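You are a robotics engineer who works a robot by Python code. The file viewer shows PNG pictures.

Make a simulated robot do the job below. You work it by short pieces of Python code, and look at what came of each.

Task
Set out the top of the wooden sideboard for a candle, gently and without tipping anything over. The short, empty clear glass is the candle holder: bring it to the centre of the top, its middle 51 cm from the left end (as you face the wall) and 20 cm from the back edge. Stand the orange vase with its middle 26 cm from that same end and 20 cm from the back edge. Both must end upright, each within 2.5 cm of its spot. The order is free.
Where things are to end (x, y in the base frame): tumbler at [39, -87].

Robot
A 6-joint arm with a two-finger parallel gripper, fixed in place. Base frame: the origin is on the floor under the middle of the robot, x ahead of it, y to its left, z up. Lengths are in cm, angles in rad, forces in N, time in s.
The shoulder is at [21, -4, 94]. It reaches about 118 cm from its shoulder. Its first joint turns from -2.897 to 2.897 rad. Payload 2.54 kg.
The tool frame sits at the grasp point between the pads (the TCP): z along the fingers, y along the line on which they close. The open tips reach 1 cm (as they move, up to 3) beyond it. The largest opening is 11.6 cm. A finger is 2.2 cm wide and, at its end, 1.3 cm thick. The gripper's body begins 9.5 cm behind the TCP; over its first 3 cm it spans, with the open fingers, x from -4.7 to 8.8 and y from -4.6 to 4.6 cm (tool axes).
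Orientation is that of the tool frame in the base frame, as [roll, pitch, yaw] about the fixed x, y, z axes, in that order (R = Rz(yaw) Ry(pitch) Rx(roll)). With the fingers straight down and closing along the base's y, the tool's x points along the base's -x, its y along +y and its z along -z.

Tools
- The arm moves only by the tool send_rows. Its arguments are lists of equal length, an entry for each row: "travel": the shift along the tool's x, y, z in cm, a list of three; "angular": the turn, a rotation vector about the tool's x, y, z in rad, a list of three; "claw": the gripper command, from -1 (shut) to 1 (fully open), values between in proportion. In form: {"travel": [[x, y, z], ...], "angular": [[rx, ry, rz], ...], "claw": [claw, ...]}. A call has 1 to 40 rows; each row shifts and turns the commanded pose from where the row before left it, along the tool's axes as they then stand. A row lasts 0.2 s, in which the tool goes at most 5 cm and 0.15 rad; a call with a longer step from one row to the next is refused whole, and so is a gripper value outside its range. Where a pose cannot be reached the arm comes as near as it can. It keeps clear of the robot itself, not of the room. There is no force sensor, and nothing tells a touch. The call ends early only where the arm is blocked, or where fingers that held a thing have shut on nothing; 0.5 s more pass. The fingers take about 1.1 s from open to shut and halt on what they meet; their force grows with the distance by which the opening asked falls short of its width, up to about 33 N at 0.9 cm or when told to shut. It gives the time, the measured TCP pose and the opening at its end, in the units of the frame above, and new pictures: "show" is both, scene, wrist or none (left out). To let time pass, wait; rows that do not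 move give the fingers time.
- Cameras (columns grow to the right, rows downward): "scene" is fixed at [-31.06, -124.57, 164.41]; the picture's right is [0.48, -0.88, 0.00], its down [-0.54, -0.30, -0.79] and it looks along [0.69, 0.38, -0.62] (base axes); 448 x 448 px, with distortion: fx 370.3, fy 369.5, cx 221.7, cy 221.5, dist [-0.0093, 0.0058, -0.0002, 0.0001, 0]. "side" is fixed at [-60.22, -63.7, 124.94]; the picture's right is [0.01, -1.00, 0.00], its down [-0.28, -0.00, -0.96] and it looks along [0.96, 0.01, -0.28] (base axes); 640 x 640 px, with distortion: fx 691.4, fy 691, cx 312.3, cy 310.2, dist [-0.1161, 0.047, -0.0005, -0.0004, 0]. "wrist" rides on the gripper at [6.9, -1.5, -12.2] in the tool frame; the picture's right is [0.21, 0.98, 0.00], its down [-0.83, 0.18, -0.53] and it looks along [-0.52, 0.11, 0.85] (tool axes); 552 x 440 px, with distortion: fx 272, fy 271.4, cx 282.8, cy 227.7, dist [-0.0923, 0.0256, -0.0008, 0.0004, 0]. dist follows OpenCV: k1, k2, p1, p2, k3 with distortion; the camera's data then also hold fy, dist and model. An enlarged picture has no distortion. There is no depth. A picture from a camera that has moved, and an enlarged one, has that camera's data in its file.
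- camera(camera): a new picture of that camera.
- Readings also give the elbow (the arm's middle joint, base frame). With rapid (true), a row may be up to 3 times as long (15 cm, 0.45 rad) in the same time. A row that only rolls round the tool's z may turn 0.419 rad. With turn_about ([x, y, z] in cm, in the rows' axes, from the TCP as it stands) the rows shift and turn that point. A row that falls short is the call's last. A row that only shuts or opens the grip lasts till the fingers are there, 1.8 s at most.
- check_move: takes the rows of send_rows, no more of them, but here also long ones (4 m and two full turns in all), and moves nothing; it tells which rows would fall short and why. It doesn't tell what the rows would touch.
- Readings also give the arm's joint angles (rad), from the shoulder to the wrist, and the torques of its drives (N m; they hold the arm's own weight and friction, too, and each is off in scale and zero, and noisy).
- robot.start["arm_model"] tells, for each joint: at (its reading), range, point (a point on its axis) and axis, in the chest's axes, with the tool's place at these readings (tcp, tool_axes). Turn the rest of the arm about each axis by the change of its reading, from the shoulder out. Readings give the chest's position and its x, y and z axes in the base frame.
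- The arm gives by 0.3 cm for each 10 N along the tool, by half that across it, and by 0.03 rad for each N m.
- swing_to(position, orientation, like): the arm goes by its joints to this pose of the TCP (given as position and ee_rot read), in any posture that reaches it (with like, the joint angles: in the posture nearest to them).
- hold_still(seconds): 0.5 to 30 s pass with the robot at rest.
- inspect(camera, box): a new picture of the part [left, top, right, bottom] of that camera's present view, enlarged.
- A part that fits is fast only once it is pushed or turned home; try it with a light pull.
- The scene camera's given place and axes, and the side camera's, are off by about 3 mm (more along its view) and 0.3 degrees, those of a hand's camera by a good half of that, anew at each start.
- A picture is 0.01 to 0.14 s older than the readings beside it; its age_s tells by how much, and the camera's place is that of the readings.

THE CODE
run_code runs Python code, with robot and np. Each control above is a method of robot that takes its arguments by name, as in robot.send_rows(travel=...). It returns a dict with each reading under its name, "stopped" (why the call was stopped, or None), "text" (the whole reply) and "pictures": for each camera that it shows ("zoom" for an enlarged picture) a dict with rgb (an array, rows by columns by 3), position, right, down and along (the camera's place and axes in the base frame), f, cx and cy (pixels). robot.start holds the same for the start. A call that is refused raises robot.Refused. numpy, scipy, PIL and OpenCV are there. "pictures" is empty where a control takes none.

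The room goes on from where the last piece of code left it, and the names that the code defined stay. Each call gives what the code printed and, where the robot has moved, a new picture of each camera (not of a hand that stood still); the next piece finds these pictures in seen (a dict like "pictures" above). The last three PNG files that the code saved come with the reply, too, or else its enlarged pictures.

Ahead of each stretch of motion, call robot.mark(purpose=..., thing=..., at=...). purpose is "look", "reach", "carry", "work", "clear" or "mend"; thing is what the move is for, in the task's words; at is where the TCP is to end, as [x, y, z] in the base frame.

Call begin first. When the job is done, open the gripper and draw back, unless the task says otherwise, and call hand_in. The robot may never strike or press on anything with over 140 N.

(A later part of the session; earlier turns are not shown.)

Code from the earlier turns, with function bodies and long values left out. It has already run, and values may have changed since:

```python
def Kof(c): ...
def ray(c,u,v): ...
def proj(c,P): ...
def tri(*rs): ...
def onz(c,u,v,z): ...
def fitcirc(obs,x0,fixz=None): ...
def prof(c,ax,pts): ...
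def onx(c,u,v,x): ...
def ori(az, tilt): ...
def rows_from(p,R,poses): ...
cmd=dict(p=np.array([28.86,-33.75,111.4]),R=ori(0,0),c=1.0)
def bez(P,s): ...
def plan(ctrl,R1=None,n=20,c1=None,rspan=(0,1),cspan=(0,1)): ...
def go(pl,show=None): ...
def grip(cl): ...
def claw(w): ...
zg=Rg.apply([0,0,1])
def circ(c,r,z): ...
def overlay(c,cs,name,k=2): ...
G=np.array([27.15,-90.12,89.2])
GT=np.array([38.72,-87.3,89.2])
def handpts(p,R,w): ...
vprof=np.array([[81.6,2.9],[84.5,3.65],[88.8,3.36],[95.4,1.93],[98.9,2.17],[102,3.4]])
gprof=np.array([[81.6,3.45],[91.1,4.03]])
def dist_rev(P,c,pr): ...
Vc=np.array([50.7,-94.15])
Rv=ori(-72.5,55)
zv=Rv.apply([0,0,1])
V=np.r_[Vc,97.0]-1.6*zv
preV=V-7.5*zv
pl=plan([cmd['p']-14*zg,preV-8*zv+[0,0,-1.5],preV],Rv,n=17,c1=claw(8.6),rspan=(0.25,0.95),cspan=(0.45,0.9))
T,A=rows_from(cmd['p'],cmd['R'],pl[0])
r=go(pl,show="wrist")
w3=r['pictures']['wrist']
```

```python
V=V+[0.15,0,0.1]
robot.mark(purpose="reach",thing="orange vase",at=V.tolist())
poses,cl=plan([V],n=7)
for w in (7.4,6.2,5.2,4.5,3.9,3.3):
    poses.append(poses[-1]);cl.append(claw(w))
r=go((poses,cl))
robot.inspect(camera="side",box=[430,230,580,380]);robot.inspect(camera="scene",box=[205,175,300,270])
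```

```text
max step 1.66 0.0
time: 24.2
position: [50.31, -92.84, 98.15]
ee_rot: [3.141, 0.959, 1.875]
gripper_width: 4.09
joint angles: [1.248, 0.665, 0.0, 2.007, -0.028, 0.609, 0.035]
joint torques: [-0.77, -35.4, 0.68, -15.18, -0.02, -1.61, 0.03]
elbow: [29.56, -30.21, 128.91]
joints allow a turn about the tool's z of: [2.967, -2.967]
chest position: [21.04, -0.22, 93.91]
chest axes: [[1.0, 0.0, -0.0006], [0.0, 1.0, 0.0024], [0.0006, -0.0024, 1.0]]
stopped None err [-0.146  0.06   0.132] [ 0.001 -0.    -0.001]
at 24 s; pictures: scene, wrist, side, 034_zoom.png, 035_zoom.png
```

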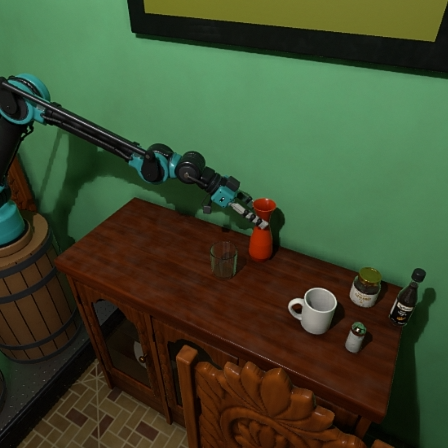

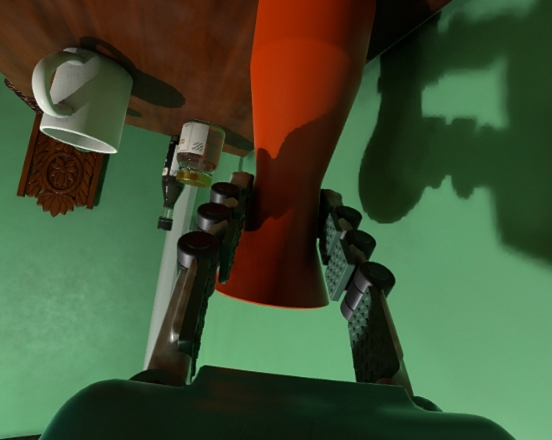

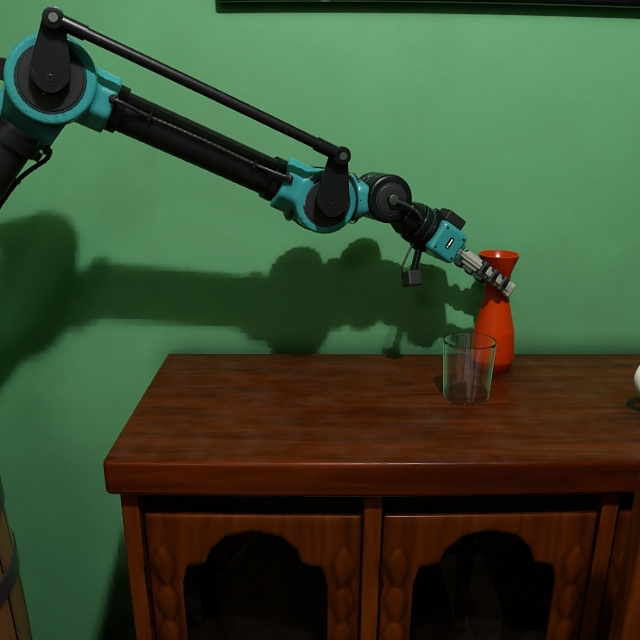

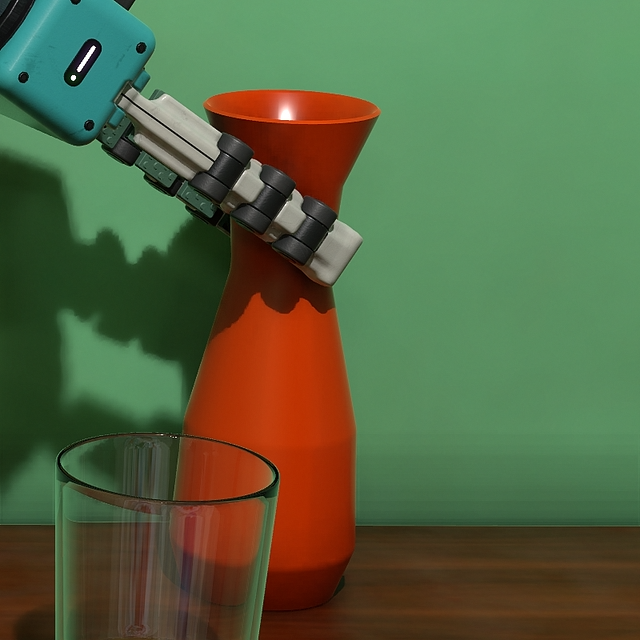

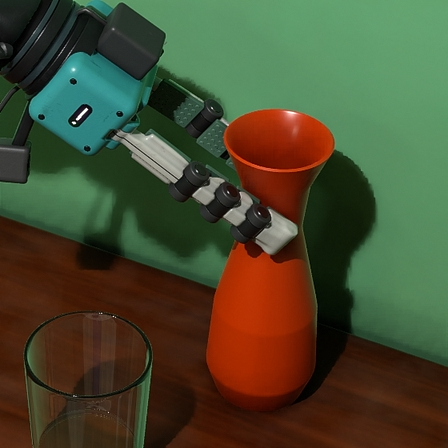

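```python
w4=seen['wrist']
VTc=np.array([38.72,-62.35])
VT=V+np.r_[VTc-Vc,0]
pl=plan([V+[0,0,6],V+[0.5,12,4.5],VT+[4,-10,4.5],VT+[0,0,5],VT+[0,0,1.0]],n=24)
cl_=[np.linalg.norm((p-V)[:2]+Vc-GT[:2])-7.7 for p,_ in pl[0]]
print(np.round(cl_,1));print(np.round([p[2]-V[2] for p,_ in pl[0]],1))
T,A=rows_from(cmd['p'],cmd['R'],pl[0]);ck=robot.check_move(travel=T,angular=A,claw=pl[1])['text'];print(ck)
if min(cl_)>2.3 and 'every row is in reach' in ck:
    robot.mark(purpose="carry",thing="orange vase",at=VT.tolist())
    r=go(pl)
    za=robot.inspect(camera="side",box=[220,245,390,415])['pictures']['zoom']
    overlay(za,[circ(VTc,rr,zz+1) for zz,rr in vprof],'o.png',k=1)
```

```text
[ 6.1  6.1  6.   5.6  5.1  4.4  3.7  3.1  2.8  2.8  3.3  4.2  5.5  7.
  8.6 10.3 11.9 13.4 14.8 15.9 16.7 17.1 17.2 17.2]
[0.2 0.6 1.4 2.2 3.  3.6 4.  4.3 4.4 4.5 4.6 4.6 4.5 4.5 4.3 4.2 4.  3.7
 3.3 2.9 2.3 1.6 1.2 1. ]
every row is in reach
max step 2.44 0.0
time: 29.2
position: [38.27, -61.03, 99.03]
ee_rot: [3.141, 0.958, 1.875]
gripper_width: 4.09
joint angles: [1.281, -0.024, 0.0, 2.262, 0.021, 0.611, -0.026]
joint torques: [-1.43, -14.15, 0.69, -14.19, 0.04, -1.87, -0.06]
elbow: [20.38, -3.06, 138.54]
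joints allow a turn about the tool's z of: [2.967, -2.967]
chest position: [21.06, -0.13, 94.01]
chest axes: [[1.0, 0.0, -0.0005], [0.0, 1.0, 0.0012], [0.0005, -0.0012, 1.0]]
stopped None err [-0.206  0.07   0.012] [ 0.002  0.    -0.001]
at 29 s; pictures: scene, wrist, side, o.png
```

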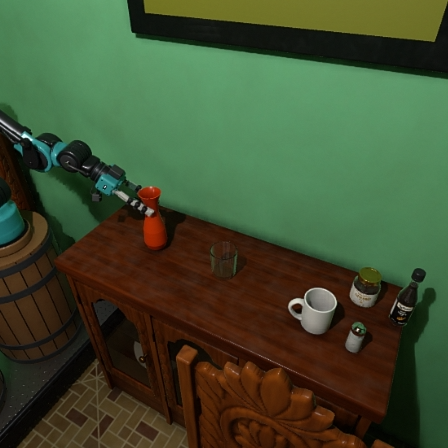

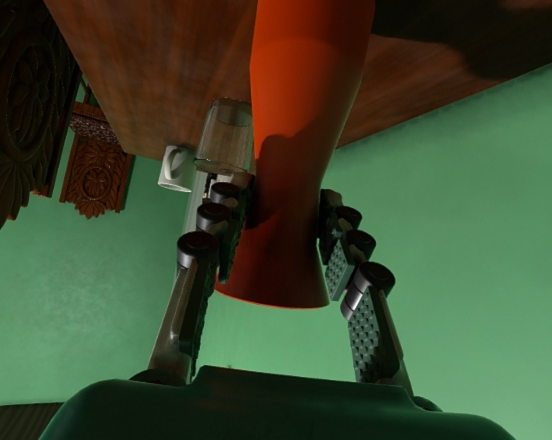

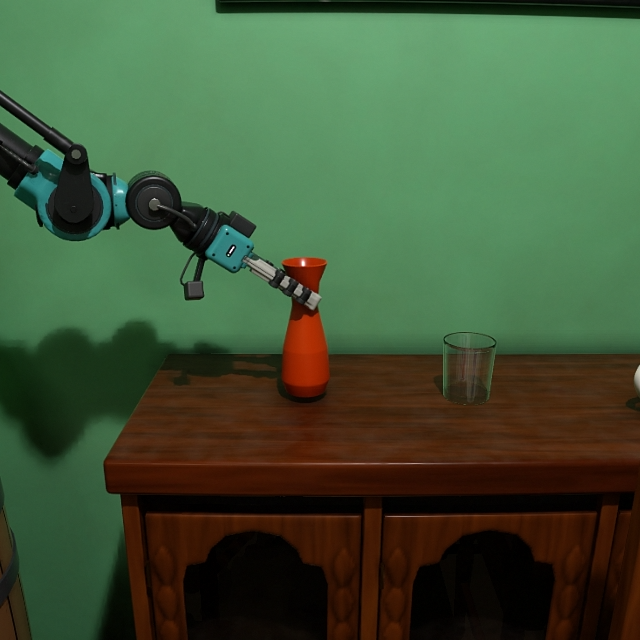

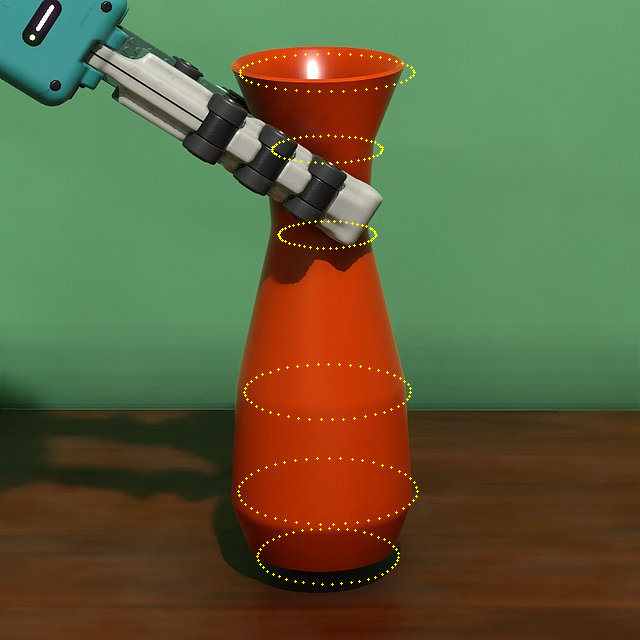

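```python
import glob
zb=robot.inspect(camera="side",box=[430,230,580,380])['pictures']['zoom'] # same box as the picture at the grasp
def zat(c,u,v,ax,r):
    o,d=ray(c,u,v);t=((ax-o[:2])@d[:2])/(d[:2]@d[:2]);t-=r/np.linalg.norm(d[:2]);return (o+t*d).round(2)
print('before rim front/back',zat(zb,295,123.5,Vc,3.4),zat(zb,290,90,Vc,-3.4),'base',zat(zb,280,610,Vc,2.8))
print('now rim front/back',zat(za,317,83,VTc,3.4),zat(za,317,47,VTc,-3.4),'base',zat(za,322,571,VTc,2.8))
print('back edge',onx(zb,400,526,58.7),onx(za,450,410,58.7))
```

```text
before rim front/back [ 47.45 -93.13 102.14] [ 54.09 -94.64 102.11] base [ 47.79 -94.16  82.04]
now rim front/back [ 35.31 -62.03 103.32] [ 42.11 -61.91 103.27] base [ 35.92 -62.15  83.13]
back edge [  58.7   -102.218   81.682] [ 58.7   -68.05   81.723]
at 29 s; pictures: 041_zoom.png
```

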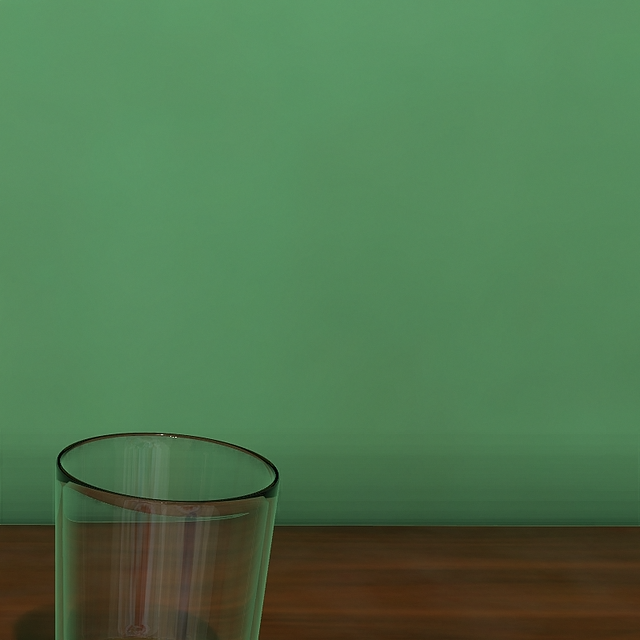

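```python
r=go(plan([VT+[0,0,-0.2]],n=6))
zc=robot.inspect(camera="side",box=[220,245,390,415])['pictures']['zoom']
```

```text
max step 0.3 0.0
time: 30.7
position: [38.5, -61.08, 97.96]
ee_rot: [3.136, 0.962, 1.869]
gripper_width: 4.09
joint angles: [1.279, 0.0, 0.0, 2.302, 0.021, 0.609, -0.023]
joint torques: [-0.17, -13.05, 0.3, -10.62, 0.17, -0.36, -0.16]
elbow: [21.15, -4.21, 138.51]
joints allow a turn about the tool's z of: [2.967, -2.967]
chest position: [21.05, -0.11, 94.01]
chest axes: [[1.0, 0.0, -0.0004], [0.0, 1.0, 0.0009], [0.0004, -0.0009, 1.0]]
stopped None err [0.024 0.02  0.142] [-0.001 -0.004 -0.003]
at 31 s; pictures: scene, wrist, side, 043_zoom.png
```

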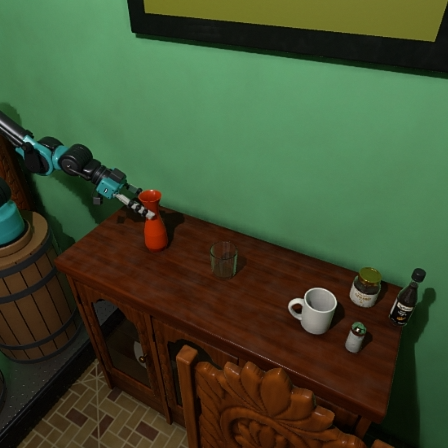

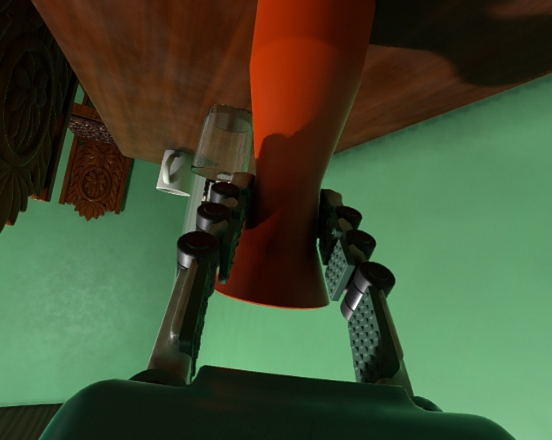

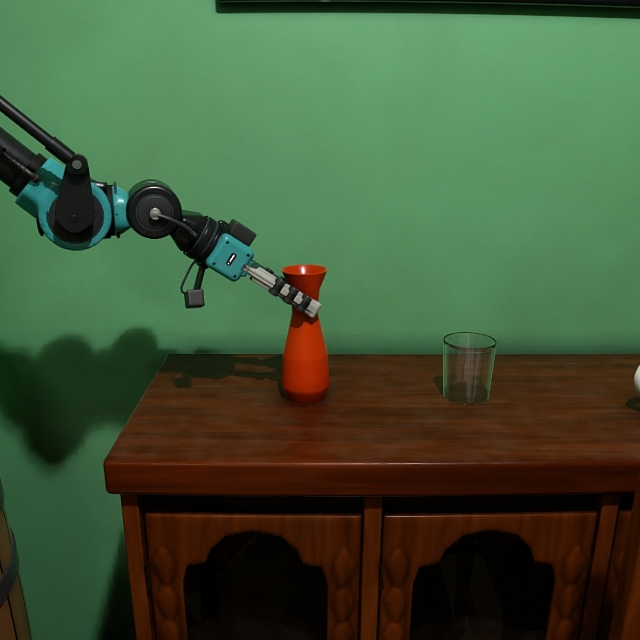

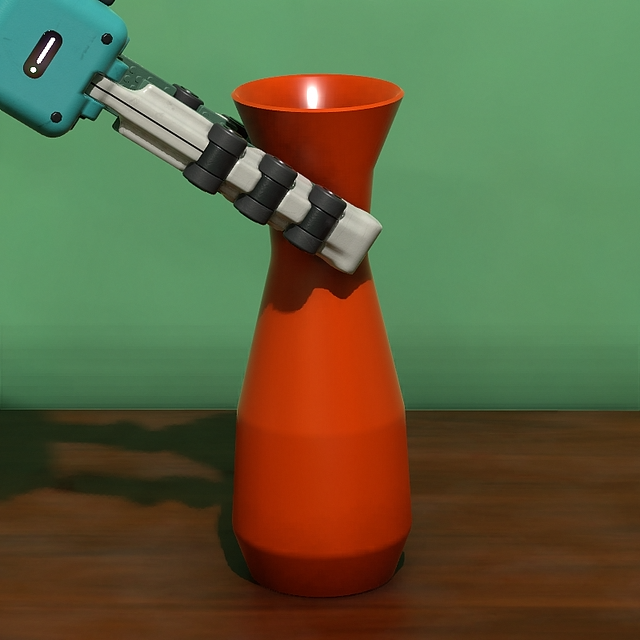

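```python
end=cmd['p']-16*zv+[0,0,4]
ws=(4.0,4.6,5.6,7.0,8.5,9.8)
c_keep=cmd['c'];cmd['c']=claw(ws[-1])
poses,cl=plan([cmd['p']-10*zv,end],n=12,c1=1.0,cspan=(0,0.25))
cmd['c']=c_keep
poses=[(cmd['p'].copy(),cmd['R'])]*len(ws)+poses;cl=[claw(w) for w in ws]+cl
T,A=rows_from(cmd['p'],cmd['R'],poses);ck=robot.check_move(travel=T,angular=A,claw=cl)['text'];print(ck)
if 'every row is in reach' in ck:
    robot.mark(purpose="clear",thing="orange vase",at=end.tolist())
    r=go((poses,cl))
    ze=robot.inspect(camera="side",box=[265,220,510,465])['pictures']['zoom']
    zf=robot.inspect(camera="scene",box=[125,175,250,300])['pictures']['zoom']
```

```text
every row is in reach
max step 2.42 0.0
time: 36.7
position: [34.41, -48.44, 110.75]
ee_rot: [-3.137, 0.96, 1.879]
gripper_width: 11.61
joint angles: [1.286, -0.525, 0.0, 1.766, 0.024, 0.611, -0.033]
joint torques: [-1.23, -1.18, 0.92, -16.13, 0.13, -1.63, -0.07]
elbow: [14.67, 17.57, 132.22]
joints allow a turn about the tool's z of: [2.967, -2.967]
chest position: [21.08, -0.01, 93.98]
chest axes: [[1.0, 0.0, -0.0005], [0.0, 1.0, 0.0004], [0.0005, -0.0004, 1.0]]
stopped None err [-0.125  0.16  -0.245] [-0.001  0.002 -0.001]
at 37 s; pictures: scene, wrist, side, 047_zoom.png, 048_zoom.png
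```

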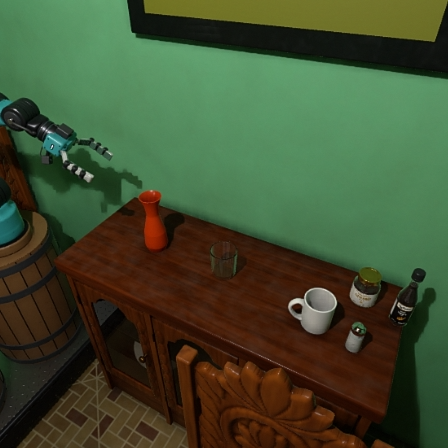

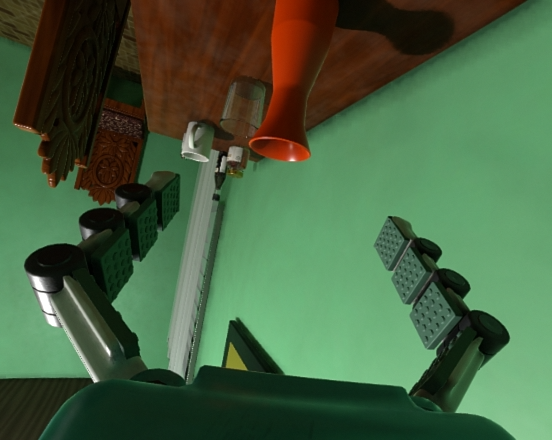

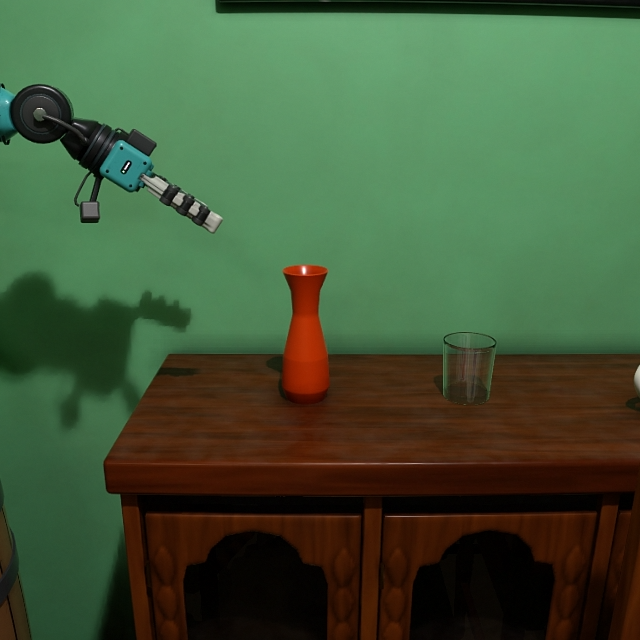

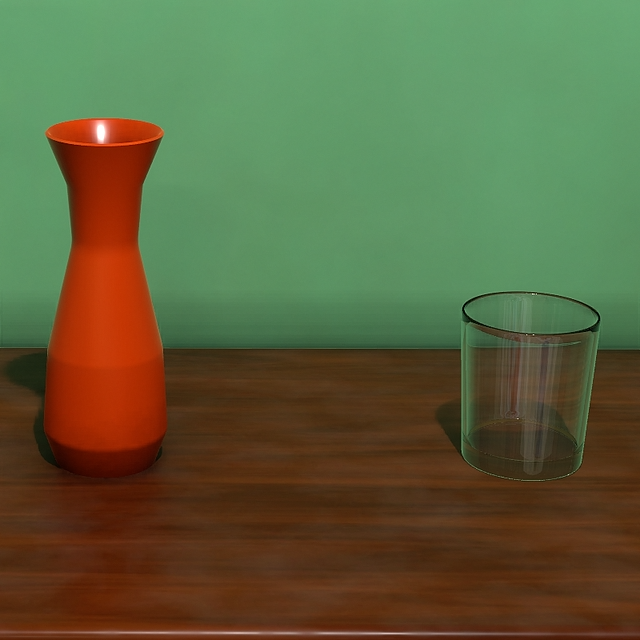

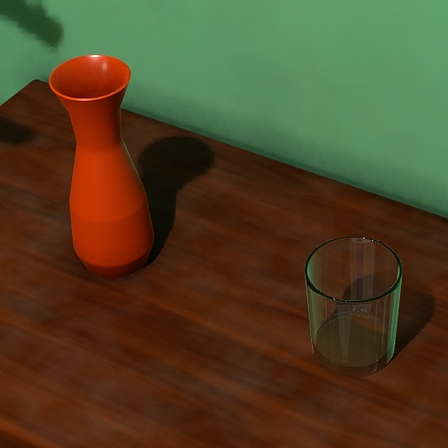

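```python
for n,a,b in (('vase',(105,132),(90,77.5)),('glass',(531,313),(354,269.5))):
    p,e=tri(ray(ze,*a),ray(zf,*b));print(n,p,e,'from left %.1f, from back %.1f'%(-36.35-p[1],58.7-p[0]))
```

```text
vase [ 38.798 -62.137 102.042] [0.02, 0.02] from left 25.8, from back 19.9
glass [ 38.978 -87.107  91.164] [0.06, 0.06] from left 50.8, from back 19.7
at 37 s; pictures: none, as the robot has not moved
```

Request:
hand_in()

```text
Handed in.
```

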